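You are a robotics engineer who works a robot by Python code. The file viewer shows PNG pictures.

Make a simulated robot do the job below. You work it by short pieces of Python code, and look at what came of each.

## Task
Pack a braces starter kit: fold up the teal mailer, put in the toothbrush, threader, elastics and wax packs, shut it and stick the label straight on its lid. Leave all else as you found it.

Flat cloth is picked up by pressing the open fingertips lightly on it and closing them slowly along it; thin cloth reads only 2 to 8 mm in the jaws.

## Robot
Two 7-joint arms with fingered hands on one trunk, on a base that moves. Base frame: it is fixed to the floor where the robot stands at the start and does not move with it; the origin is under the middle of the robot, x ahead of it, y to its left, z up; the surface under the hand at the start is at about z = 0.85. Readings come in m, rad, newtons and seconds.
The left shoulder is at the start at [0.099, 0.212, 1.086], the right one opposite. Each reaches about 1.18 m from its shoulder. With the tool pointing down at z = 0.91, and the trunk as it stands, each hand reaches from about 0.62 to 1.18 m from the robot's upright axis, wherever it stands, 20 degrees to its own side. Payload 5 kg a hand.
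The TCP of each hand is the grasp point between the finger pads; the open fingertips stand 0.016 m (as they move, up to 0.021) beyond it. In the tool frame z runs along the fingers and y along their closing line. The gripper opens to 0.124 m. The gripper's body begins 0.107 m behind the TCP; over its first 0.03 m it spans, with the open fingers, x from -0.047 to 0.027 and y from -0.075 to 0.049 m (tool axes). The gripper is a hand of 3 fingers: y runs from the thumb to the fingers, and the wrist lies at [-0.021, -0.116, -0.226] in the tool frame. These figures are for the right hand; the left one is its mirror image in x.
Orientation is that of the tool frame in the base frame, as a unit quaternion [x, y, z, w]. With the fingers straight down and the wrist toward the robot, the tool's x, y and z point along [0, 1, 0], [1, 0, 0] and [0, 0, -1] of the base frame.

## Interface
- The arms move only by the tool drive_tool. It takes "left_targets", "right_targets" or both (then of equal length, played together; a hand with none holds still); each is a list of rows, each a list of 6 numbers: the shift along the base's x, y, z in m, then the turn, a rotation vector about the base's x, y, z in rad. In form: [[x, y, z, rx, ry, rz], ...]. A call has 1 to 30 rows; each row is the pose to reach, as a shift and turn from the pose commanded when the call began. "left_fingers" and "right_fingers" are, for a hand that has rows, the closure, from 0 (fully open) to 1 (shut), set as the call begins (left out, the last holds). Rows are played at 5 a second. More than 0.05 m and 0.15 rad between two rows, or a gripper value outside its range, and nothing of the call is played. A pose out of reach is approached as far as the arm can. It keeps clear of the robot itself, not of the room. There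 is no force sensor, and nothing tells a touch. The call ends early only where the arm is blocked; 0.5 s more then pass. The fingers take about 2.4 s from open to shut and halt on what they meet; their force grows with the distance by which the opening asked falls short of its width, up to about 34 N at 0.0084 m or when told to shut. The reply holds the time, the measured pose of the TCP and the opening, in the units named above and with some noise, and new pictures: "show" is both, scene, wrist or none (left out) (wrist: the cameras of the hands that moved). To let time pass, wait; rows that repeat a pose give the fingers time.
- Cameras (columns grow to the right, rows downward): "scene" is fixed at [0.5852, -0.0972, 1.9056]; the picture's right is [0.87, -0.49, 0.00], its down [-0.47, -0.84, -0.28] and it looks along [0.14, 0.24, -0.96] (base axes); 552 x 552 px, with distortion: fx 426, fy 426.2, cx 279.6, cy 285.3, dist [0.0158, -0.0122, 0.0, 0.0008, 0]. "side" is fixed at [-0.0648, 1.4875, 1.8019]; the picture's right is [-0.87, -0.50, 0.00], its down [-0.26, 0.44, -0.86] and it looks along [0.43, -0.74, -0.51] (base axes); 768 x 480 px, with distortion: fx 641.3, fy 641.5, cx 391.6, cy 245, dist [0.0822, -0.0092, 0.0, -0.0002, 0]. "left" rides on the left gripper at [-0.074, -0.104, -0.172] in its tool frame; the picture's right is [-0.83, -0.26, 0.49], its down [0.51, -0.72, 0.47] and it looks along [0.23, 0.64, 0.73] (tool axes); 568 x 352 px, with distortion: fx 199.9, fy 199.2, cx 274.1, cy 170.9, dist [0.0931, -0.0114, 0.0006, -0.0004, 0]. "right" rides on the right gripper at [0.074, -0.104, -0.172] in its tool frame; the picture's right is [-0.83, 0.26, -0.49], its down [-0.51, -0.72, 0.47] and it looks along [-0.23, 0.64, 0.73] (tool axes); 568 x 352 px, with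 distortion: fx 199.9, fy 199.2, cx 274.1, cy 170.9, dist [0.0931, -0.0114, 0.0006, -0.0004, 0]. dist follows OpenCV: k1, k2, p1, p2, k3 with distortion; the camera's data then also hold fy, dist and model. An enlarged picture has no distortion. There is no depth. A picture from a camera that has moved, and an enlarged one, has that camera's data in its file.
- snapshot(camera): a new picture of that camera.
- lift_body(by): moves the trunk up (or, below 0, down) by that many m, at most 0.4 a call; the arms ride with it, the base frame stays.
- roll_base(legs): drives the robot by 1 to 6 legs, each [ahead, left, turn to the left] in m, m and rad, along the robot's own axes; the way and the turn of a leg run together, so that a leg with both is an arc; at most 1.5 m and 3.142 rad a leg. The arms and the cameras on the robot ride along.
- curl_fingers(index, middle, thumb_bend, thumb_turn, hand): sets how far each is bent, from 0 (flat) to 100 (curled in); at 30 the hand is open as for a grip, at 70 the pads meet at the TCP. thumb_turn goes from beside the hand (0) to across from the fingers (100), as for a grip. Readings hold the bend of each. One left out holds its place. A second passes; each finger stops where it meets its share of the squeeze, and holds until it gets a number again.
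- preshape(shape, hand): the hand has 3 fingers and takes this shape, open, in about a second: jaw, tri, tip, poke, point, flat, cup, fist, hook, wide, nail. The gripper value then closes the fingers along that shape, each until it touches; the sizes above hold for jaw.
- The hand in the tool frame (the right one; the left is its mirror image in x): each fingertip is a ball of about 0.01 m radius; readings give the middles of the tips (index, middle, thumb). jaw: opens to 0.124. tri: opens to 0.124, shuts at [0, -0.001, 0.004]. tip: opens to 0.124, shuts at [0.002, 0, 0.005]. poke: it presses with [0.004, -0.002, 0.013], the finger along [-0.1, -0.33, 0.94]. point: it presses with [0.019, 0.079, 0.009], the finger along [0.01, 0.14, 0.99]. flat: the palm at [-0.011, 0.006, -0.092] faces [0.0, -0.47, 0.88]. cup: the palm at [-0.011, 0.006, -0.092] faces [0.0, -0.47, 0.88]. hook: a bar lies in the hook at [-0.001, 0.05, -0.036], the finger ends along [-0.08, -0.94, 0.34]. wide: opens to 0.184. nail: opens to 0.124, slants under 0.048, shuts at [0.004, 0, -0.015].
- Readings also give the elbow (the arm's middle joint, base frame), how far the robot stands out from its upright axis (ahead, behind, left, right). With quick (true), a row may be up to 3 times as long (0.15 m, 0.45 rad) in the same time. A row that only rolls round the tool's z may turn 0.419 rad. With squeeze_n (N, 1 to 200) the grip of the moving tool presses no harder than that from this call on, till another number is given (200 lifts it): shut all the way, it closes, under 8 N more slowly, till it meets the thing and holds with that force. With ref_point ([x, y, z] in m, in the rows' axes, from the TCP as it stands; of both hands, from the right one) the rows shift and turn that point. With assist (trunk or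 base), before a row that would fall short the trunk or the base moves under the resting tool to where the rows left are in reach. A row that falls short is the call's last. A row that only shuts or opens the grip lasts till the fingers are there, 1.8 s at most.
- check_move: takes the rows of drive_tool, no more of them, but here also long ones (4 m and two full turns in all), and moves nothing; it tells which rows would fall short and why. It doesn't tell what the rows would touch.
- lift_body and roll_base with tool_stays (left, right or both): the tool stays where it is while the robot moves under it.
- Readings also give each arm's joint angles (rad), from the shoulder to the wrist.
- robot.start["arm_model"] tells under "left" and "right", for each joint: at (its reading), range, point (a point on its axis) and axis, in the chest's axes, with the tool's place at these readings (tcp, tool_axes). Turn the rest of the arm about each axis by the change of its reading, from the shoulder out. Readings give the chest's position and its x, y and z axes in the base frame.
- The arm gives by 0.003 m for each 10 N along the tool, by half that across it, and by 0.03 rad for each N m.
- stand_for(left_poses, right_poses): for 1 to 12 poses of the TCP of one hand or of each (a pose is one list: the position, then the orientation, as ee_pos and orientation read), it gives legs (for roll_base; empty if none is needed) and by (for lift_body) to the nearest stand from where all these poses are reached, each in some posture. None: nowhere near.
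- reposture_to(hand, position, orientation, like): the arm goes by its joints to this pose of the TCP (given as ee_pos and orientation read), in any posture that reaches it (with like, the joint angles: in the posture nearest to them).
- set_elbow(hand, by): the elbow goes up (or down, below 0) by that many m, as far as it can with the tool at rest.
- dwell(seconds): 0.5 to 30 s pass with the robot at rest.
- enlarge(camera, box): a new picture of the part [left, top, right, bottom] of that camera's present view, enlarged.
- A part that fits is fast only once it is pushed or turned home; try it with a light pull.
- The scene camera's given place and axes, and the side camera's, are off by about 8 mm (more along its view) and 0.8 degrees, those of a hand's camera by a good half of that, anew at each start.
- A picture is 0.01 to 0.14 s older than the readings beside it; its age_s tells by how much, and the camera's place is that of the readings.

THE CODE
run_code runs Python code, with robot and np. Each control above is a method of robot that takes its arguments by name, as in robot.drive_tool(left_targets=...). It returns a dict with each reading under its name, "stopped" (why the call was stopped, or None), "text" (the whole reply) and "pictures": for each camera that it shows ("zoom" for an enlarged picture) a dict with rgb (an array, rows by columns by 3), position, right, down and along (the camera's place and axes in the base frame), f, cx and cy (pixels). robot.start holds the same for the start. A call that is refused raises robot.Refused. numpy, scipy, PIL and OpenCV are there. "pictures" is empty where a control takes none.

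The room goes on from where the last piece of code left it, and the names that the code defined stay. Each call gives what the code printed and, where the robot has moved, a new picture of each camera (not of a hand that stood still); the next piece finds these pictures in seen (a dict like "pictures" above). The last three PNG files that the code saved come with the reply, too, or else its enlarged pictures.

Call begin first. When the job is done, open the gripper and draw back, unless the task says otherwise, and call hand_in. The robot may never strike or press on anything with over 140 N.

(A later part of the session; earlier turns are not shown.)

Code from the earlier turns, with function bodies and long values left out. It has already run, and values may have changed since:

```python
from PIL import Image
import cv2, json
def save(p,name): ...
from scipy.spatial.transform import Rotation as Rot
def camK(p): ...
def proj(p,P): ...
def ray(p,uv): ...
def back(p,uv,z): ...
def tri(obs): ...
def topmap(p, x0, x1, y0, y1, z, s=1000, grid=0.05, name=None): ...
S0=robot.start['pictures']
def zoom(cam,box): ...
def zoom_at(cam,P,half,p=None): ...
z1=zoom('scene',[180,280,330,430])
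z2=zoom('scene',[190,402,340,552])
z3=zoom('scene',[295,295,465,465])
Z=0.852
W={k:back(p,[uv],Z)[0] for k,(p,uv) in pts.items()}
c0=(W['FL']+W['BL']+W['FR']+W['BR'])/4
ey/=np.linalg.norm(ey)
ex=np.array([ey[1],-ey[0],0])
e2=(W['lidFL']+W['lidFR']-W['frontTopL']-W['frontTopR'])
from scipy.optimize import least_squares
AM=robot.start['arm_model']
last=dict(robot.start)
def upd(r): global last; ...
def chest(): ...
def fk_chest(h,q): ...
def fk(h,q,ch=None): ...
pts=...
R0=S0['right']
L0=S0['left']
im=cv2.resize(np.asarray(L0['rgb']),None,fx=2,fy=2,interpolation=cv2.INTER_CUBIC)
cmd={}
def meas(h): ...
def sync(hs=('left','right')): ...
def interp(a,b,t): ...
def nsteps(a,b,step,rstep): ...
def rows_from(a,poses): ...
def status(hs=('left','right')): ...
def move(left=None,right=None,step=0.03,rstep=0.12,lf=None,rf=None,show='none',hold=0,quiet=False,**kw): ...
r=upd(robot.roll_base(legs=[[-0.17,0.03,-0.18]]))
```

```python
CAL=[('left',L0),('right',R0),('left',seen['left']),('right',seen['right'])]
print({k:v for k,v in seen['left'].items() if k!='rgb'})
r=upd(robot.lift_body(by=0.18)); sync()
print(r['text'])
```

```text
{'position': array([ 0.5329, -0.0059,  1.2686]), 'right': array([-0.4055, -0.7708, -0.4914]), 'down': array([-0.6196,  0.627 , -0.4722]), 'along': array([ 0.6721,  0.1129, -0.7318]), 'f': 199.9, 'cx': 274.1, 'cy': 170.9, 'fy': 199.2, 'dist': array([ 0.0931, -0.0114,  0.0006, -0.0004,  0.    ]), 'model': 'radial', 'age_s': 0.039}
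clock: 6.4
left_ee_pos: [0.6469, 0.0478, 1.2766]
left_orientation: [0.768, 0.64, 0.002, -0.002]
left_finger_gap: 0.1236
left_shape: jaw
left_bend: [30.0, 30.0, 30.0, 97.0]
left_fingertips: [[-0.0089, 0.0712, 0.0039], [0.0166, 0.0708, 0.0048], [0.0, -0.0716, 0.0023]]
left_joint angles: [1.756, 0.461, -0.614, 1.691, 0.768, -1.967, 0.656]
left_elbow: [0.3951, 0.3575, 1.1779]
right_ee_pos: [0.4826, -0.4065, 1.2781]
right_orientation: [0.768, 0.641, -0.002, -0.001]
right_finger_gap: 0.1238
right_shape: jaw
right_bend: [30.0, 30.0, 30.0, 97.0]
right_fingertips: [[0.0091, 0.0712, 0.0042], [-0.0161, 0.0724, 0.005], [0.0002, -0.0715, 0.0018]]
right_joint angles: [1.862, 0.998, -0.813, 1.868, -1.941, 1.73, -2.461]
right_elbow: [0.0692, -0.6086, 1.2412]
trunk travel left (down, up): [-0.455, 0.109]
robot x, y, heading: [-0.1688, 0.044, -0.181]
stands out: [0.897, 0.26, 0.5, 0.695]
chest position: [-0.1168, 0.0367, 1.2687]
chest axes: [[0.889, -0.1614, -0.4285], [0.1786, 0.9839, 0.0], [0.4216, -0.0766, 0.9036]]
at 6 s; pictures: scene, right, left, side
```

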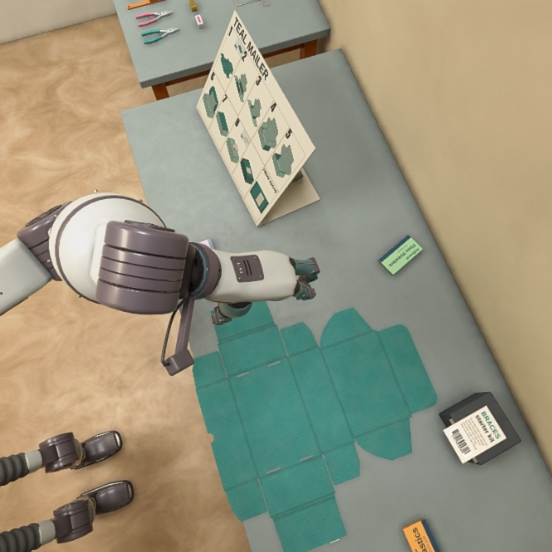

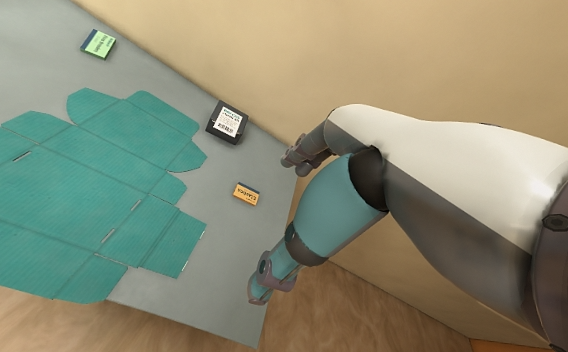

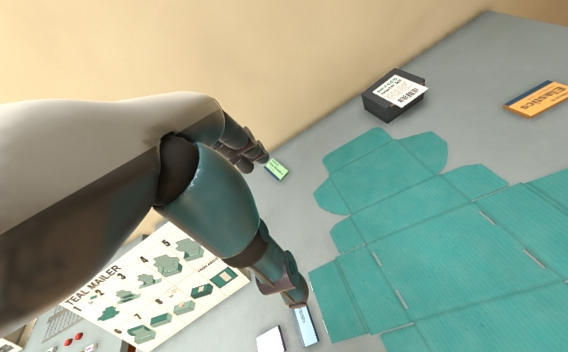

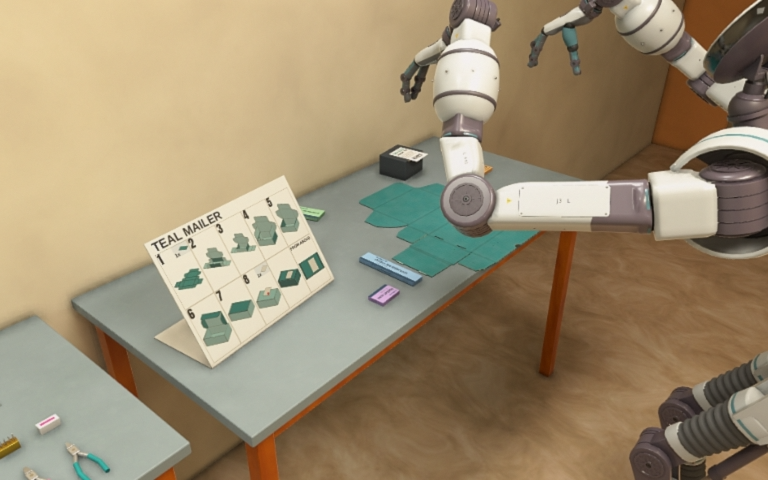

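```python
CAL+=[('left',seen['left']),('right',seen['right'])]
SC0=seen['scene']; SD0=seen['side']
TH=np.radians(-10.2); C0=np.array([0.585,-0.100,0.85])
RD=Rot.from_quat([1,1,0,0])
def ori(yaw=0,pitch=0,roll=0,th=None):
    th=TH if th is None else th
    return Rot.from_euler('z',th+np.radians(yaw))*Rot.from_euler('y',-np.radians(pitch))*Rot.from_euler('x',np.radians(roll))*RD
def B(u,v,w):
    c,s=np.cos(TH),np.sin(TH)
    return C0+np.array([c*u-s*v,s*u+c*v,w])/1000.
def toB(P):
    c,s=np.cos(TH),np.sin(TH); d=(np.asarray(P)-C0)*1000
    return np.stack([c*d[...,0]+s*d[...,1],-s*d[...,0]+c*d[...,1],d[...,2]],-1)
R=ori(0,15)
r=upd(robot.reposture_to(hand='right',position=list(B(0,-330,330)),orientation=list(R.as_quat()),like=[1.6,0.8,-0.6,1.8,1.0,-1.6,0.6])); sync(['right']); status(['right'])
def grab(hs=('left','right')):
    upd(robot.dwell(seconds=0.5))
    for h in hs: CAL.append((h,robot.snapshot(camera=h)['pictures'][h]))
for (ul,vl,wl,yl,pl,rl) in [(-30,230,250,0,10,0),(-60,200,140,-30,15,0),(60,170,130,-60,10,0),(-80,150,120,10,20,0),(0,180,200,-20,-10,0),(-40,220,200,-20,30,-20)]:
    r=move(left=(B(ul,vl,wl),ori(yl,pl,rl)),right=(B(ul,-vl,wl),ori(-yl,pl,-rl)),step=0.045,rstep=0.14)
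    grab()
    if not r['ok']: break
def sheet(ims,name,cols=2,scale=1):
    ims=[np.asarray(i['rgb'] if isinstance(i,dict) else i).astype(np.uint8) for i in ims]
    if scale!=1: ims=[cv2.resize(i,None,fx=scale,fy=scale,interpolation=cv2.INTER_AREA) for i in ims]
    H=max(i.shape[0] for i in ims);Wd=max(i.shape[1] for i in ims); rows=-(-len(ims)//cols)
    o=np.zeros((rows*H,cols*Wd,3),np.uint8)
    for k,i in enumerate(ims): o[k//cols*H:k//cols*H+i.shape[0],k%cols*Wd:k%cols*Wd+i.shape[1]]=i
    Image.fromarray(o).save(name)
sheet([p for h,p in CAL[6:]],'a.png',cols=4,scale=0.5)
```

```text
right p [ 0.5253 -0.425   1.1799] err mm [0. 0. 0.] rot [0. 0. 0.] gap 0.1239 q [ 1.81  1.18 -1.08  2.    0.98 -1.23  0.82]
left p [0.5974 0.139  1.1008] err mm [1.2 7.3 0.8] rot [-0.005 -0.001  0.001] gap 0.1237 q [ 1.4   0.88 -0.72  2.11  0.74 -1.55  0.86]
right p [ 0.5162 -0.3206  1.0996] err mm [ 1.5  0.5 -0.4] rot [-0.01  -0.001  0.001] gap 0.1239 q [ 1.73  1.04 -1.15  2.1   0.84 -1.36  1.02]
left p [0.5601 0.1109 0.9903] err mm [-1.3  3.4  0.3] rot [-0.005  0.002  0.001] gap 0.1237 q [ 1.16  1.02 -0.73  2.11  0.92 -0.98  0.42]
right p [ 0.4923 -0.2867  0.9906] err mm [ 1.8 -0.5  0.6] rot [-0.001 -0.006 -0.   ] gap 0.1239 q [ 1.56  1.17 -1.23  2.1   0.93 -0.76  0.57]
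left p [0.6766 0.0588 0.9785] err mm [ 2.4  2.1 -1.5] rot [-0.005  0.005  0.003] gap 0.1237 q [ 1.42  0.73 -0.83  1.53  1.5  -1.11 -0.51]
right p [ 0.6153 -0.2775  0.978 ] err mm [ 1.4  0.4 -2. ] rot [-0.002 -0.007 -0.004] gap 0.1239 q [ 1.68  0.86 -1.26  1.52  1.74 -0.88 -0.55]
left p [0.5347 0.062  0.9698] err mm [ 1.9  0.2 -0.2] rot [-0.008 -0.004 -0.001] gap 0.1237 q [ 1.11  0.71 -0.85  2.26  0.1  -1.64  1.13]
right p [ 0.4811 -0.2329  0.9694] err mm [ 1.4  0.6 -0.6] rot [-0.008 -0.    -0.002] gap 0.1239 q [ 1.46  0.88 -1.26  2.27  0.24 -1.57  1.42]
left p [0.6173 0.0776 1.0532] err mm [0.4 0.4 3.2] rot [-0.007 -0.001  0.004] gap 0.1238 q [ 1.48  0.66 -0.74  1.78  0.99 -1.66  0.43]
right p [ 0.5553 -0.2774  1.0486] err mm [ 2.2 -0.2 -1.4] rot [-0.003 -0.008 -0.   ] gap 0.1238 q [ 1.76  0.84 -1.17  1.78  1.2  -1.4   0.53]
left p [0.5859 0.1262 1.0524] err mm [1.3 2.6 2.4] rot [-0.01  -0.002 -0.004] gap 0.1238 q [ 0.86  0.92 -0.3   2.06  1.14 -0.77  0.29]
right p [ 0.5087 -0.3099  1.0491] err mm [ 2.  -0.5 -0.9] rot [-0.008 -0.007 -0.008] gap 0.1238 q [ 1.31  1.25 -0.97  2.05  1.13 -0.4   0.55]
at 28 s; pictures: scene, right, left, side, a.png
```

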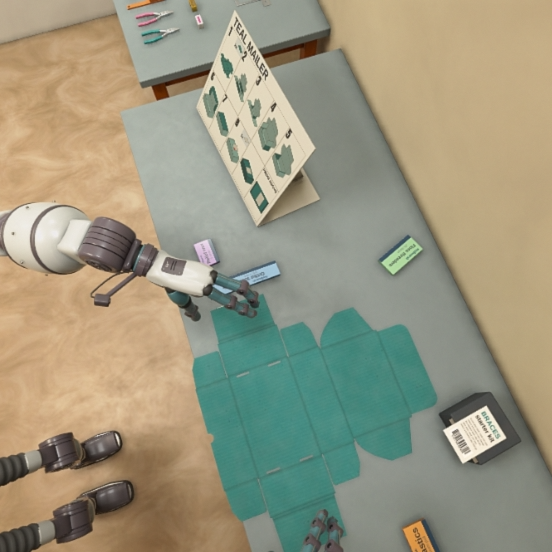

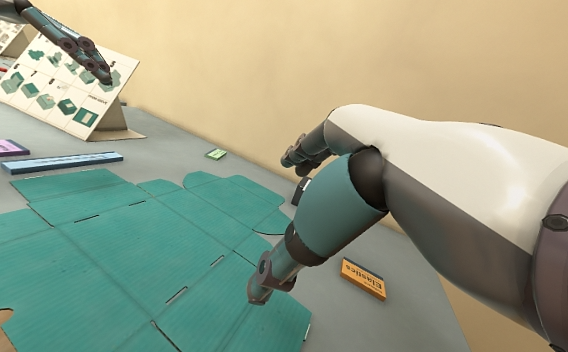

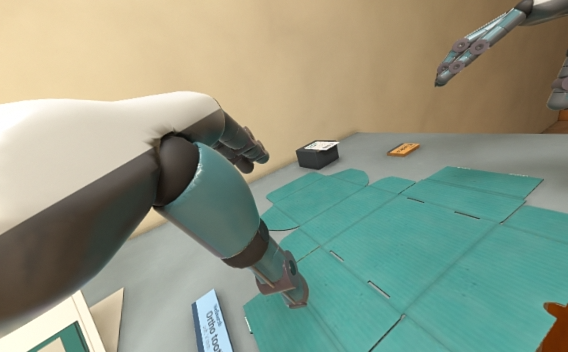

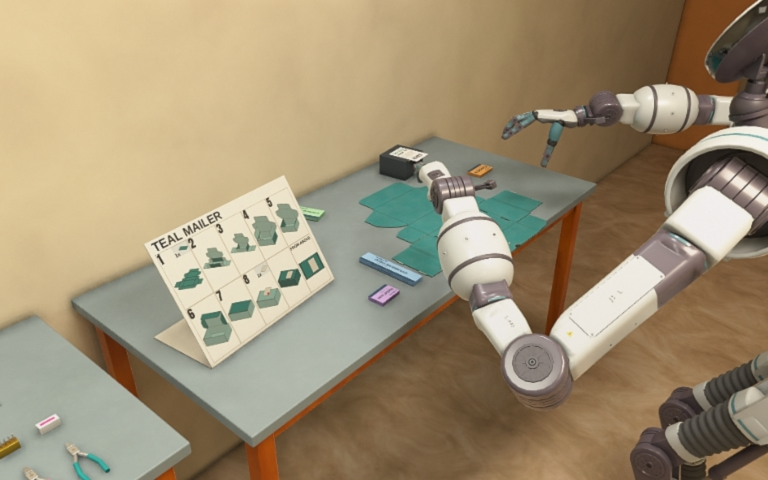

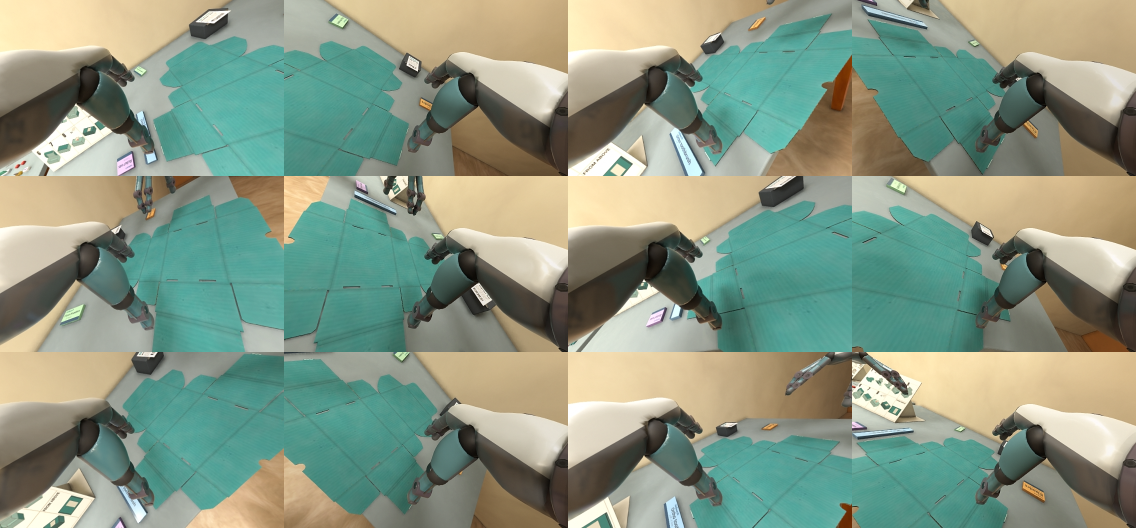

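```python
from scipy import ndimage as ndi
def status(hs=('left','right')):
    for h in hs:
        p,R=meas(h); e=toB(p)-toB(cmd[h][0]); er=(R*cmd[h][1].inv()).as_rotvec()
        print(h[0].upper(),'B',np.round(toB(p),1),'err',np.round(e,1),'rot',np.round(er,3),'gap',last[h+'_finger_gap'],'q',np.round(last[h+'_joint angles'],2),'elbow',np.round(toB(last[h+'_elbow'])))
status()
print(last['chest position'])
def teal(im):
    im=np.asarray(im).astype(float); return ((im[...,1]+im[...,2])/2-im[...,0])/(im.sum(-1)/3+20)
ZS=zoom('scene',[178,280,450,552])
t=cv2.resize(teal(ZS['rgb']),None,fx=3,fy=3,interpolation=cv2.INTER_CUBIC)
m=t>0.27
lab,n=ndi.label(m); m=lab==np.argmax(np.bincount(lab.ravel())[1:])+1
m=ndi.binary_fill_holes(ndi.binary_closing(m,iterations=5))
SDF=(ndi.distance_transform_edt(~m)-ndi.distance_transform_edt(m))/3
print(np.percentile(t[m],[10,50,90]),np.percentile(t[~m],[10,50,90]))
def edges(p,thr=0.27):
    t=cv2.resize(teal(p['rgb']),None,fx=3,fy=3,interpolation=cv2.INTER_CUBIC)
    m=t>thr; lab,n=ndi.label(m); cnt=np.bincount(lab.ravel()); cnt[0]=0
    m=cnt[lab]>15000
    m=ndi.binary_closing(m,iterations=6)
    cs,_=cv2.findContours(m.astype(np.uint8),cv2.RETR_EXTERNAL,cv2.CHAIN_APPROX_NONE)
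    e=np.concatenate([c[:,0] for c in cs])[::12]; e=(e+0.5)/3-0.5
    H,Wd=p['rgb'].shape[:2]
    return e[(e[:,0]>4)&(e[:,1]>4)&(e[:,0]<Wd-5)&(e[:,1]<H-5)]
def adj(p,d):
    K,ds,R,c=camK(p); q=dict(p)
    q['position']=c+R.T@d[:3]; R2=Rot.from_rotvec(d[3:]).as_matrix()@R
    q['right'],q['down'],q['along']=R2; return q
ZD=zoom('side',[350,160,560,290])
views=[(h,p,edges(p)) for h,p in CAL]+[('side',ZD,edges(ZD,0.22))]
idx={'scene':0,'side':6,'left':12,'right':18}
def res(x,sel=None):
    zs=adj(ZS,x[0:6]); out=[]
    for k,(h,p,e) in enumerate(views):
        if sel is not None: e=e[sel[k]]
        if len(e)==0: out.append(np.zeros(0)); continue
        P=back(adj(p,x[idx[h]:idx[h]+6]),e,x[24]); uv=proj(zs,P)
        d=ndi.map_coordinates(SDF,[(uv[:,1]+.5)*3-.5,(uv[:,0]+.5)*3-.5],order=1,mode='constant',cval=50)*1.2
        out.append(d-x[25])
    return out
sig=np.r_[[.008,.008,.012,.014,.014,.014]*2,[.004,.004,.006,.008,.008,.008]*2,0.02,1]
x0=np.zeros(26);x0[24]=0.852;x=x0.copy()
for gate,fs in[(35,8),(12,3),(5,1),(3,0.7)]:
    sel=[np.abs(r)<gate for r in res(x)]
    f=lambda x:np.r_[np.concatenate(res(x,sel)),(x-x0)/sig*min(fs,1)]
    x=least_squares(f,x,loss='soft_l1',f_scale=fs,x_scale=sig,diff_step=None,max_nfev=30).x
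    rr=np.concatenate(res(x,sel)); print(gate,len(rr),np.std(rr),np.median(np.abs(rr)))
print(x[:24].reshape(4,6),x[24:])
print([ (len(r),round(float(np.median(np.abs(r))),2)) for r in res(x,sel) if len(r)])
XC=x.copy()
```

```text
L B [-39.4 221.3 201.6] err [0.6 1.3 1.6] rot [-0.007  0.002 -0.001] gap 0.1238 q [ 0.86  0.92 -0.3   2.06  1.14 -0.77  0.29] elbow [-547.  595.  153.]
R B [ -37.8 -220.9  198.7] err [ 2.2 -0.9 -1.3] rot [-0.006 -0.001 -0.008] gap 0.1238 q [ 1.31  1.25 -0.97  2.04  1.14 -0.4   0.55] elbow [-551. -645.  312.]
[-0.1199, 0.037, 1.2716]
[0.4111 0.4519 0.4872] [-0.3099 -0.0009  0.0139]
35 3287 6.8604460608361295 1.2136021943529436
12 3135 2.7205466467555492 0.9284314309239086
5 2958 1.3393439894668078 0.7382232821599447
3 2854 1.1625691553824866 0.6669711734568778
[[ 0.0133 -0.007  -0.0056  0.0042 -0.0002 -0.0084]
 [ 0.0022  0.0046  0.0105 -0.0031  0.002   0.0061]
 [ 0.0008  0.009   0.0111 -0.0005 -0.0052 -0.0009]
 [-0.0056  0.0045 -0.0008 -0.0021 -0.0096 -0.0034]] [ 0.8513 -0.7402]
[(125, 1.67), (148, 0.53), (136, 0.68), (153, 0.84), (132, 1.0), (136, 0.83), (130, 1.14), (130, 0.34), (170, 0.64), (187, 0.53), (161, 0.35), (147, 0.94), (122, 0.51), (117, 1.4), (178, 0.26), (170, 1.89), (100, 0.71), (110, 0.61), (302, 0.25)]
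at 28 s; pictures: 045_zoom.png, 046_zoom.png
```

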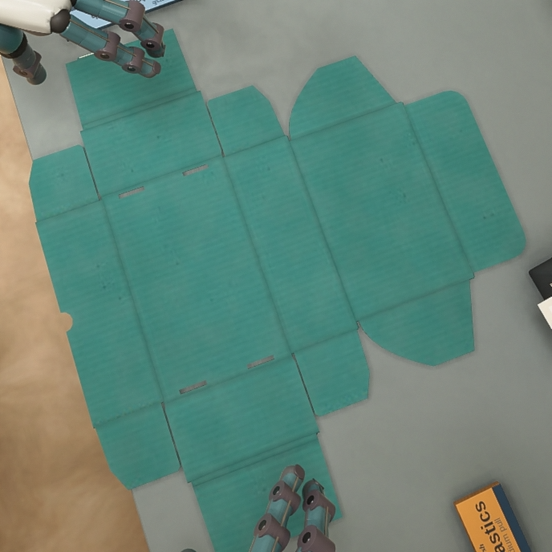

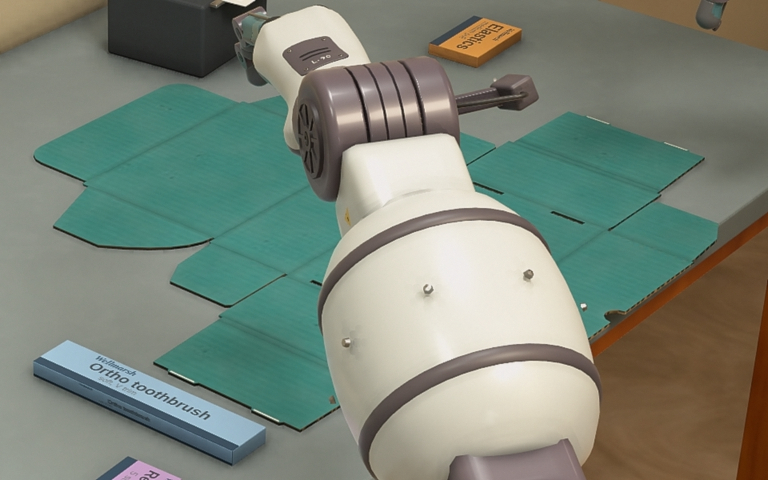

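```python
r=move(left=(B(-150,330,250),ori(-20,15)),right=(B(-100,-430,250),ori(20,15)),step=0.045,rstep=0.14)
for h in('left','right'):
    r=upd(robot.set_elbow(hand=h,by=0.2 if h=='left' else 0.05))
status(); grab()
ZS=zoom('scene',[178,280,450,552]); ZD=zoom('side',[350,160,560,290])
def tealL(im):
    im=np.asarray(im).astype(float); return ((im[...,1]+im[...,2])/2-im[...,0])
def tmask(p):
    t=cv2.resize(tealL(p['rgb']),None,fx=3,fy=3,interpolation=cv2.INTER_CUBIC)
    tn=cv2.resize(teal(p['rgb']),None,fx=3,fy=3,interpolation=cv2.INTER_CUBIC)
    m0=(tn>0.25)&(t>25); lab,n=ndi.label(m0); cnt=np.bincount(lab.ravel()); cnt[0]=0; m0=cnt[lab]>15000
    mi=ndi.binary_erosion(m0,iterations=7); mo=~ndi.binary_dilation(m0,iterations=9)
    g=lambda a:cv2.GaussianBlur(a.astype(float),(0,0),12)
    hi=g(t*mi)/(g(mi)+1e-9); lo=g(t*mo)/(g(mo)+1e-9)
    m=(t>(hi+lo)/2)&~mo
    return m|mi,lo
m,lo=tmask(ZS); m=ndi.binary_fill_holes(ndi.binary_closing(m,iterations=5))
SDF=(ndi.distance_transform_edt(~m)-ndi.distance_transform_edt(m)); SDF=(SDF-0.5*np.sign(SDF))/3
SDF=cv2.GaussianBlur(SDF,(0,0),1.5)
def edges(p):
    m,lo=tmask(p); m=ndi.binary_closing(m,iterations=6)
    cs,_=cv2.findContours(m.astype(np.uint8),cv2.RETR_EXTERNAL,cv2.CHAIN_APPROX_NONE)
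    e=np.concatenate([c[:,0] for c in cs])[::10]; e=(e+0.5)/3-0.5
    H,Wd=p['rgb'].shape[:2]
    e=e[(e[:,0]>6)&(e[:,1]>6)&(e[:,0]<Wd-7)&(e[:,1]<H-7)]
    d=np.linalg.norm(back(p,e,0.85)-p['position'],axis=1)/p['f']
    return e[d<0.0032]
views=[(h,p,edges(p)) for h,p in CAL]+[('side',ZD,edges(ZD))]
x=XC.copy()
for gate,fs in[(12,3),(5,1),(3,0.7),(2.5,0.5)]:
    sel=[np.abs(r)<gate for r in res(x)]
    f=lambda x:np.r_[np.concatenate(res(x,sel))*0.3,(x-x0)/sig*0.5]
    x=least_squares(f,x,loss='soft_l1',f_scale=fs*0.5,x_scale=sig,max_nfev=30).x
    rr=np.concatenate(res(x,sel)); print(gate,len(rr),np.std(rr),np.median(np.abs(rr)))
print(x[:24].reshape(4,6),x[24:])
print([ (len(r),round(float(np.median(np.abs(r))),2)) for r in res(x,sel) if len(r)])
XC=x.copy()
im=cv2.resize(np.asarray(ZS['rgb']),None,fx=2,fy=2,interpolation=cv2.INTER_CUBIC)
for h,p,e in views:
    if len(e)==0: continue
    uv=proj(adj(ZS,x[:6]),back(adj(p,x[idx[h]:idx[h]+6]),e,x[24]))
    for a in uv: cv2.circle(im,(int(a[0]*2+1),int(a[1]*2+1)),1,{'left':(255,0,0),'right':(0,0,255),'side':(255,255,0)}[h],-1)
Image.fromarray(im).save('a.png')
```

```text
L B [-149.9  331.1  252.8] err [0.1 1.1 2.8] rot [-0.009  0.004  0.003] gap 0.1238 q [ 0.77  1.32 -0.13  2.31  1.14 -1.05  0.49] elbow [-627.  685.  306.]
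R B [-101.7 -428.   253.5] err [-1.7  2.   3.5] rot [-0.004 -0.002  0.001] gap 0.1238 q [ 1.4   1.56 -0.89  2.05  1.43 -0.73  0.21] elbow [-659. -682.  410.]
L B [-148.2  332.1  256.9] err [1.8 2.1 6.9] rot [-0.008 -0.005 -0.001] gap 0.1238 q [ 2.21  1.51 -1.76  2.3   1.11 -0.78  0.65] elbow [-639.  698.  433.]
R B [ -98.1 -429.5  255.7] err [1.9 0.5 5.7] rot [-0.008 -0.011 -0.002] gap 0.1238 q [ 1.28  1.55 -0.83  2.04  1.4  -0.71  0.21] elbow [-659. -681.  422.]
12 3195 2.1759437674329947 0.5615060983163357
5 3101 1.091880334473441 0.5360533503115036
3 3040 0.9708509914856384 0.5241260940294313
2.5 2971 0.890150499512195 0.5063836984336549
[[ 0.0133 -0.007  -0.0055  0.0043 -0.0003 -0.0084]
 [ 0.0022  0.0046  0.0105 -0.0033  0.0022  0.0061]
 [ 0.0008  0.0091  0.0111 -0.0004 -0.0052 -0.001 ]
 [-0.0055  0.0045 -0.0008 -0.0021 -0.0096 -0.0034]] [ 0.8518 -0.7398]
[(141, 1.2), (179, 0.37), (149, 0.42), (120, 0.63), (51, 0.62), (72, 0.5), (116, 0.73), (120, 0.45), (194, 0.5), (200, 0.42), (180, 0.35), (175, 0.91), (114, 0.57), (106, 1.28), (200, 0.2), (197, 1.5), (66, 0.97), (67, 0.55), (95, 0.38), (72, 0.29), (357, 0.29)]
at 39 s; pictures: scene, right, left, side, a.png
```

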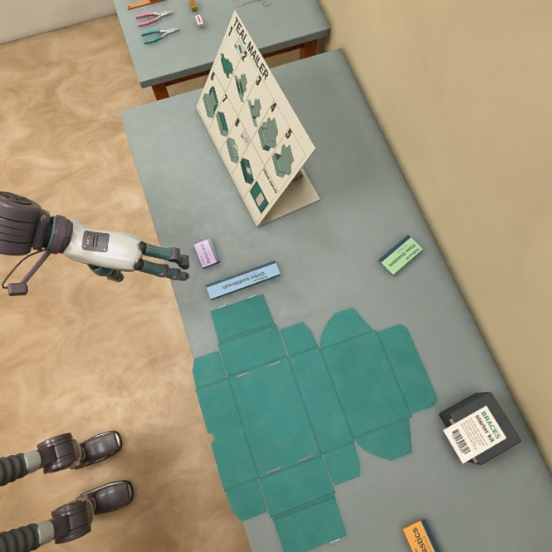

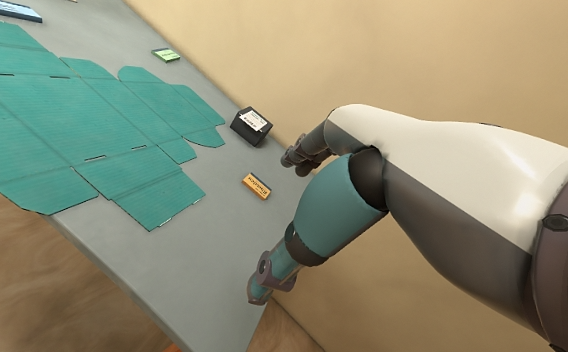

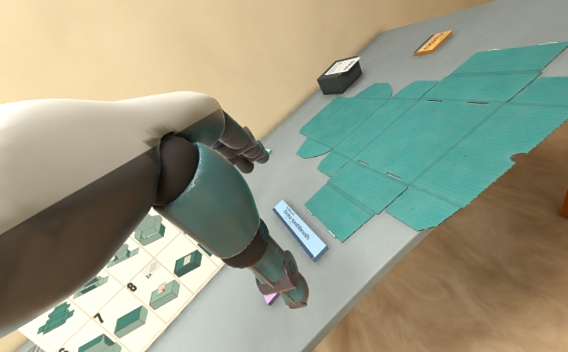

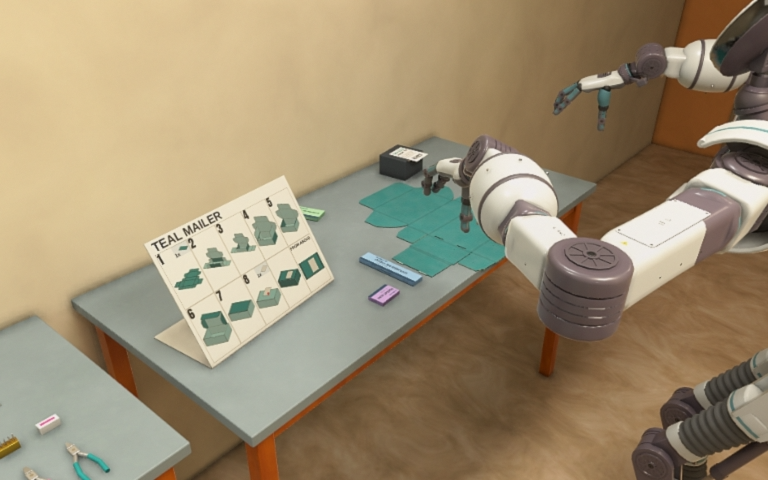

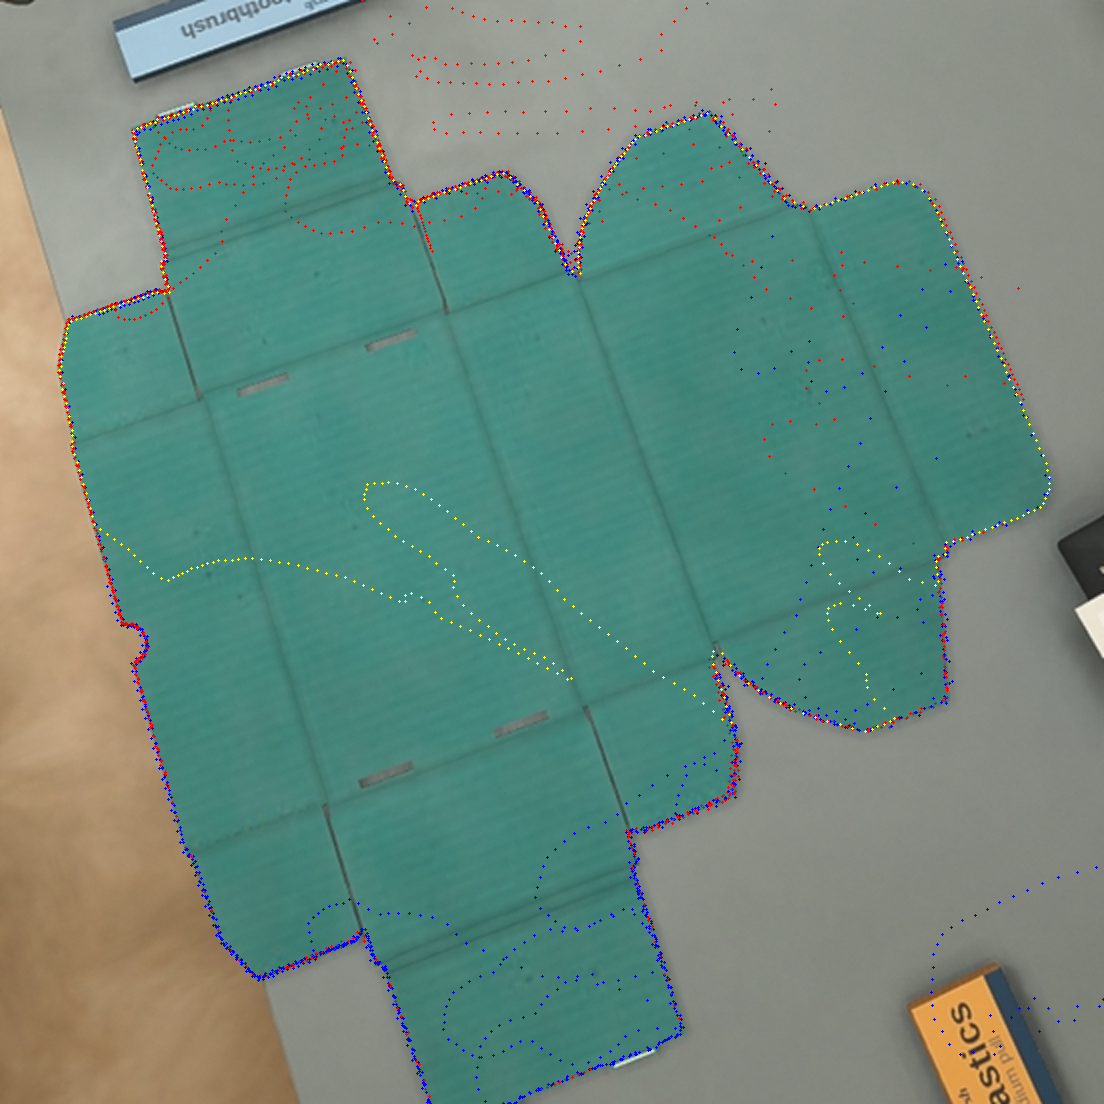

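```python
def resv(k,x,dv,e=None):
    h,p,e0=views[k]; e=e0 if e is None else e
    P=back(adj(p,x[idx[h]:idx[h]+6]+dv),e,x[24]); uv=proj(adj(ZS,x[:6]),P)
    d=ndi.map_coordinates(SDF,[(uv[:,1]+.5)*3-.5,(uv[:,0]+.5)*3-.5],order=1,mode='nearest')*1.2
    ok=(uv[:,1]<545)&(uv[:,1]>0)&(uv[:,0]>0)&(uv[:,0]<551)
    return d-x[25],ok
nv=len(views); DV=np.zeros((nv,6)); x=XC.copy(); sv=np.r_[[.0005]*3,[.0015]*3]
for it in range(15):
    N=26+6*nv; H=np.zeros((N,N)); g=np.zeros(N); allr=[]
    for k in range(nv):
        r0,ok=resv(k,x,DV[k]); ok&=np.abs(r0)<3.5; e=views[k][2][ok]; r0=r0[ok]
        if len(e)<5: continue
        J=np.zeros((len(e),N)); h=views[k][0]
        for j in list(range(6))+list(range(idx[h],idx[h]+6))+[24,25]:
            d=np.zeros(26); d[j]=3e-4
            J[:,j]=(resv(k,x+d,DV[k],e)[0]-resv(k,x-d,DV[k],e)[0])/6e-4
        if h!='side': J[:,26+6*k:32+6*k]=J[:,idx[h]:idx[h]+6]
        w=1/(1+(r0/1.0)**2)/1.5**2
        H+=J.T@(J*w[:,None]); g+=J.T@(w*r0); allr.append(r0)
    s=np.r_[sig,np.tile(sv,nv)]; H+=np.diag(1/s**2); g+=np.r_[x-x0,DV.ravel()]/s**2
    d=-np.linalg.solve(H,g); x=x+d[:26]; DV+=d[26:].reshape(nv,6)
allr=np.concatenate(allr); print(len(allr),allr.std(),np.median(np.abs(allr)))
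print(x[:24].reshape(4,6),x[24:]); print(np.sqrt(np.diag(np.linalg.inv(H)))[:26]); print(DV.std(0))
XC=x.copy()
def cal(p,cam): return adj(p,XC[idx[cam]:idx[cam]+6])
W={k:back(cal(p,'scene'),[uv],XC[24])[0] for k,(p,uv) in pts.items()} if isinstance(pts,dict) else None
print(type(pts))
```

```text
3057 0.4817094448445357 0.1989732395192891
[[ 0.0075 -0.0051 -0.0062  0.0024 -0.0053 -0.0071]
 [ 0.0001  0.0051  0.0083 -0.0042  0.0012  0.0058]
 [-0.0003  0.0071  0.0092  0.0019 -0.0051 -0.0015]
 [-0.0038  0.0032 -0.0019 -0.001  -0.0075 -0.0043]] [ 0.8537 -0.3391]
[0.002  0.0024 0.0017 0.0023 0.0018 0.0012 0.0025 0.0014 0.0033 0.0006 0.0013 0.0009 0.0007 0.0006 0.0008 0.001  0.0011 0.0009 0.0007 0.0006 0.0008 0.0011
 0.001  0.0009 0.0007 0.0639]
[0.0003 0.0002 0.0003 0.0007 0.001  0.0009]
<class 'numpy.ndarray'>
at 39 s; pictures: none, as the robot has not moved
```

```python
PT={
'FL':(z1,(175,361)),'BL':(z1,(398,283)),'FR':(z2,(251,281)),'BR':(z2,(487,192)),
'frontTopL':(z1,(57,402)),'frontTopR':(z2,(126,327)),'notch':(z2,(87,133)),
'earFL_tip_in':(z1,(137,261)),'earFL_tip_out':(z1,(52,290)),'earFL_ch':(z1,(45,330)),
'sideL_f':(z1,(139,237)),'sideL_b':(z1,(356,164)),'innerL_f0':(z1,(141,225)),'innerL_f':(z1,(111,114)),'innerL_b':(z1,(304,51)),
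'tabL1a':(z1,(134,103)),'tabL1b':(z1,(169,92)),
'slotL1a':(z1,(207,352)),'slotL1b':(z1,(255,343)),
'earBL_tip_in':(z1,(371,182)),'earBL_tip_out':(z1,(451,153)),'earBL_ch':(z1,(484,186)),'backTopL':(z1,(515,246)),
'lidBL':(z3,(84,174)),'lidBR':(z3,(193,464)),'lidFL':(z3,(263,113)),'lidFR':(z3,(380,395)),
'dustL1':(z3,(128,59)),'dustL2':(z3,(189,40)),'dustL3':(z3,(254,114)),'dustR1':(z3,(316,537)),'dustR2':(z3,(381,512)),
'tuckL':(z3,(372,118)),'tuckR':(z3,(461,335)),'tuckL0':(z3,(270,118)),'tuckR0':(z3,(379,388)),
'sideR_f':(z2,(296,427)),'sideR_b':(z2,(534,336)),'tableL':(z1,(0,125)),'tableR':(z2,(226,551)),
}
W={k:back(cal(p,'scene'),[uv],XC[24])[0] for k,(p,uv) in PT.items()}
C0=(W['FL']+W['BL']+W['FR']+W['BR'])/4; C0[2]=0.851
e2=(W['lidFL']+W['lidFR']-W['frontTopL']-W['frontTopR']); ey=(W['FL']+W['BL']-W['FR']-W['BR'])
print(np.degrees(np.arctan2(e2[1],e2[0])),np.degrees(np.arctan2(-ey[0],ey[1])))
TH=(np.arctan2(e2[1],e2[0])+np.arctan2(-ey[0],ey[1]))/2
print(C0,np.degrees(TH)); print({k:tuple(np.round(toB(v)[:2],1).tolist()) for k,v in W.items()})
sync()
for h in('left','right'): upd(robot.preshape(shape='nail',hand=h))
r=move(left=(B(-20,130,200),ori(0,10)),right=(B(60,-60,160),ori(0,10)),step=0.04,rf=0.7)
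print(last['right_fingertips'],last['right_bend'],last['left_fingertips'],last['left_bend'])
LP=robot.snapshot(camera='left')['pictures']['left']
def look(cam,P,half,name=None):
    p=robot.snapshot(camera=cam)['pictures'][cam]
    z=cal(zoom_at(cam,P,half,cal(p,cam)),cam)
    if name: save(z,name)
    return z
za=look('left',meas('right')[0],45,'a.png')
za=look('right',meas('right')[0],45,'b.png')
```

```text
-10.77217673044216 -10.59443761058555
[ 0.5766 -0.1058  0.851 ] -10.683307170513853
{'FL': (-78.4, 118.3), 'BL': (78.0, 118.3), 'FR': (-78.2, -118.4), 'BR': (78.6, -118.2), 'frontTopL': (-159.4, 118.5), 'frontTopR': (-159.2, -117.8), 'notch': (-149.5, -1.8), 'earFL_tip_in': (-83.0, 189.7), 'earFL_tip_out': (-142.4, 189.8), 'earFL_ch': (-154.0, 165.9), 'sideL_f': (-77.1, 204.7), 'sideL_b': (77.8, 204.0), 'innerL_f0': (-73.4, 212.1), 'innerL_f': (-70.7, 292.5), 'innerL_b': (69.6, 291.6), 'tabL1a': (-53.4, 294.8), 'tabL1b': (-28.2, 294.3), 'slotL1a': (-56.6, 117.0), 'slotL1b': (-24.8, 112.1), 'earBL_tip_in': (83.4, 188.8), 'earBL_tip_out': (141.9, 189.9), 'earBL_ch': (155.4, 161.0), 'backTopL': (160.9, 115.7), 'lidBL': (161.2, 111.1), 'lidBR': (161.7, -109.9), 'lidFL': (308.5, 109.8), 'lidFR': (308.7, -110.6), 'dustL1': (225.4, 183.7), 'dustL2': (276.0, 182.2), 'dustL3': (301.6, 111.4), 'dustR1': (226.1, -184.1), 'dustR2': (276.6, -184.1), 'tuckL': (386.5, 78.7), 'tuckR': (382.6, -91.4), 'tuckL0': (312.1, 104.5), 'tuckR0': (310.0, -105.9), 'sideR_f': (-78.1, -204.8), 'sideR_b': (76.6, -205.3), 'tableL': (-145.1, 310.1), 'tableR': (-138.9, -253.9)}
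L B [-20.5 130.5 198.4] err [-0.5  0.5 -1.6] rot [0.004 0.005 0.001] gap 0.116 q [ 2.1   0.83 -1.75  2.08  0.78 -1.24  1.43] elbow [-349.  555.  455.]
R B [ 62.3 -60.4 158.5] err [ 2.3 -0.4 -1.5] rot [-0.004 -0.002  0.001] gap 0.0378 q [ 1.47  0.59 -1.03  1.83  0.49 -1.46  1.  ] elbow [-321. -438.  232.]
[[0.004, 0.0291, -0.0152], [-0.013, -0.0043, -0.0573], [0.0021, -0.03, -0.0161]] [69.0, 93.0, 50.0, 100.0] [[0.0002, 0.0712, 0.003], [0.0137, -0.0039, -0.056], [-0.0002, -0.0723, 0.0025]] [31.0, 93.0, 30.0, 97.0]
at 45 s; pictures: scene, right, left, side, a.png, b.png
```

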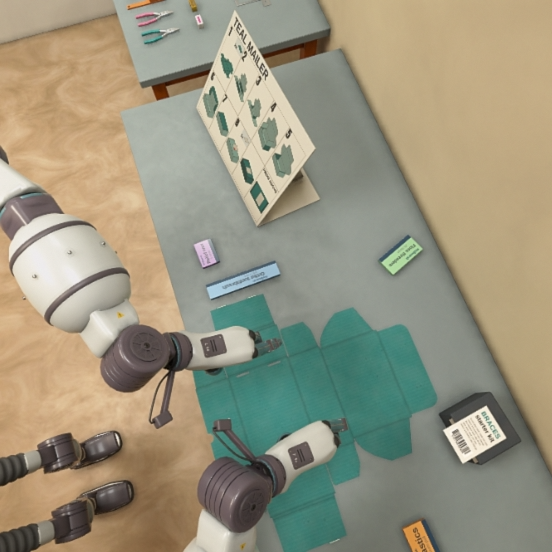

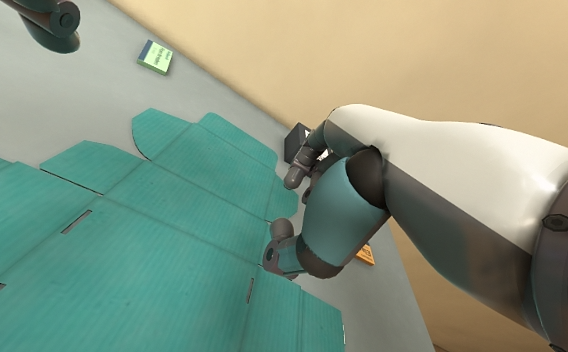

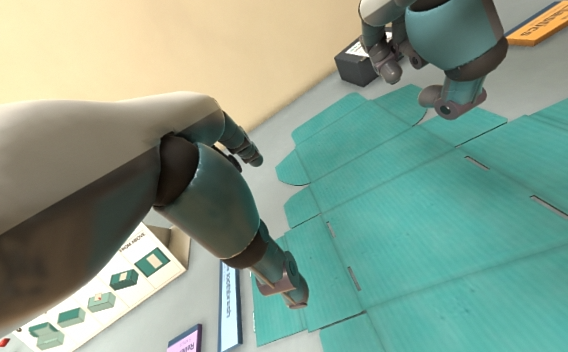

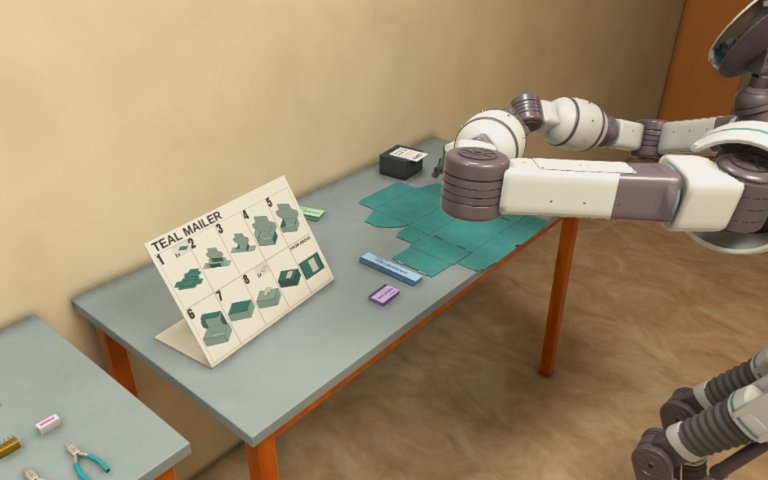

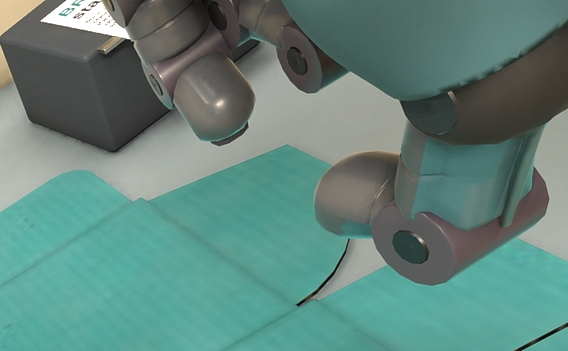

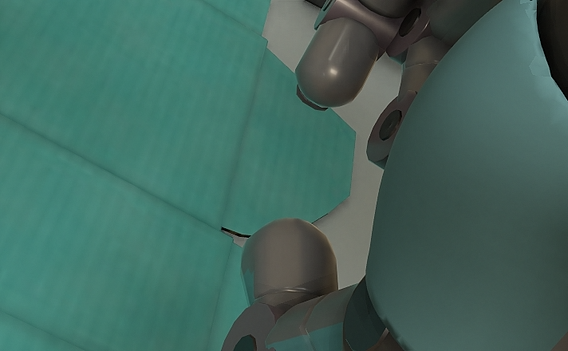

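```python
r=move(left=(B(-120,330,250),ori(-10,15)),right=(B(20,-40,330),ori(0,10)),step=0.045)
r=move(right=(B(20,20,330),ori(0,0,80)),step=0.045,rstep=0.14)
print(meas('right')[1].as_matrix())
def toolview(h,cam='scene',y0=-0.15,y1=0.16,zz0=-0.2,zz1=0.04,s=1400,txt='',x=0,half=100):
    p,R=meas(h); z=look(cam,p+R.apply([x,(y0+y1)/2,(zz0+zz1)/2]),half)
    ys=np.arange(y0,y1,1/s); zs=np.arange(zz0,zz1,1/s); Zg,Yg=np.meshgrid(zs,ys,indexing='ij')
    P=p+R.apply(np.stack([np.full(Yg.size,x),Yg.ravel(),Zg.ravel()],1))
    uv=proj(z,P).reshape(Yg.shape+(2,)).astype(np.float32)
    im=cv2.remap(np.asarray(z['rgb']),uv[...,0],uv[...,1],cv2.INTER_CUBIC)
    for yy in np.arange(np.ceil(y0/.02)*.02,y1,.02):
        for zq in np.arange(np.ceil(zz0/.02)*.02,zz1,.02):
            cv2.drawMarker(im,(int((yy-y0)*s),int((zq-zz0)*s)),(255,0,0) if abs(yy)>1e-6 and abs(zq)>1e-6 else (255,255,0),0,4,1)
    for t in last[h+'_fingertips']: cv2.circle(im,(int((t[1]-y0)*s),int((t[2]-zz0)*s)),int(.01*s),(255,0,255),1)
    cv2.putText(im,txt,(5,15),0,0.5,(0,0,0),2)
    print(txt,last[h+'_bend'],last[h+'_fingertips'],last[h+'_finger_gap'])
    return im
ims=[toolview('right',txt='nail .7')]
def fing(h,f,n=2,**kw):
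    return move(**{h:cmd[h],('lf' if h=='left' else 'rf'):f},hold=n,quiet=True,**kw)
for sh,f in[('jaw',0),('jaw',1),('poke',None),('point',None),('hook',None),('wide',None),('flat',None),('fist',None)]:
    upd(robot.preshape(shape=sh,hand='right'))
    if f: fing('right',f,8)
    ims.append(toolview('right',txt=sh+str(f)))
sheet(ims,'a.png',cols=3)
```

```text
L B [-122.8  331.2  248.8] err [-2.8  1.2 -1.2] rot [ 0.001  0.003 -0.002] gap 0.116 q [ 2.16  1.44 -1.72  2.3   0.92 -0.92  0.92] elbow [-603.  696.  439.]
R B [ 21.3 -41.2 327.7] err [ 1.3 -1.2 -2.3] rot [-0.     0.004 -0.001] gap 0.0378 q [ 1.67  0.54 -0.94  1.92  0.67 -1.73  0.99] elbow [-283. -420.  313.]
R B [ 20.4  19.6 329.7] err [ 0.4 -0.4 -0.3] rot [-0.006  0.004  0.001] gap 0.0378 q [ 1.07  0.47 -0.4   1.87  1.18 -0.85  1.16] elbow [-405. -400.   98.]
[[ 0.0364  0.9829  0.1806]
 [ 0.1766 -0.1842  0.9669]
 [ 0.9836 -0.0033 -0.1803]]
nail .7 [69.0, 93.0, 50.0, 100.0] [[0.004, 0.0291, -0.0152], [-0.013, -0.0043, -0.0573], [0.0021, -0.03, -0.0161]] 0.0378
jaw0 [31.0, 32.0, 33.0, 97.0] [[0.0078, 0.0697, 0.004], [-0.0153, 0.0684, 0.0045], [0.0011, -0.0713, 0.004]] 0.1171
jaw1 [71.0, 72.0, 72.0, 100.0] [[0.0097, 0.0045, 0.0058], [-0.0163, 0.0013, 0.0023], [-0.0007, -0.0047, 0.0019]] 0.0002
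pokeNone [64.0, 91.0, 100.0, 93.0] [[0.003, 0.0118, 0.0072], [-0.0132, -0.0031, -0.0539], [0.0143, -0.0006, -0.047]] 0.0002
pointNone [26.0, 97.0, 100.0, 62.0] [[0.0186, 0.0809, -0.0009], [-0.0141, -0.0098, -0.0629], [0.0242, 0.0397, -0.0331]] 0.0002
hookNone [58.0, 50.0, 34.0, 12.0] [[0.0118, 0.0431, -0.0193], [-0.0156, 0.0475, -0.0111], [0.0604, 0.0619, -0.0517]] 0.0401
wideNone [15.0, 17.0, 0.0, 81.0] [[0.0083, 0.1002, -0.0188], [-0.0153, 0.0997, -0.0174], [0.0055, -0.0982, -0.0144]] 0.1537
flatNone [0.0, 0.0, 32.0, 19.0] [[0.016, 0.1186, -0.0289], [-0.0149, 0.1319, -0.0258], [0.0639, 0.0614, -0.0571]] 0.119
fistNone [99.0, 96.0, 88.0, 63.0] [[0.0076, -0.0067, -0.068], [-0.0128, -0.0087, -0.0629], [0.0263, 0.0245, -0.0241]] 0.0
at 71 s; pictures: scene, right, left, side, a.png
```

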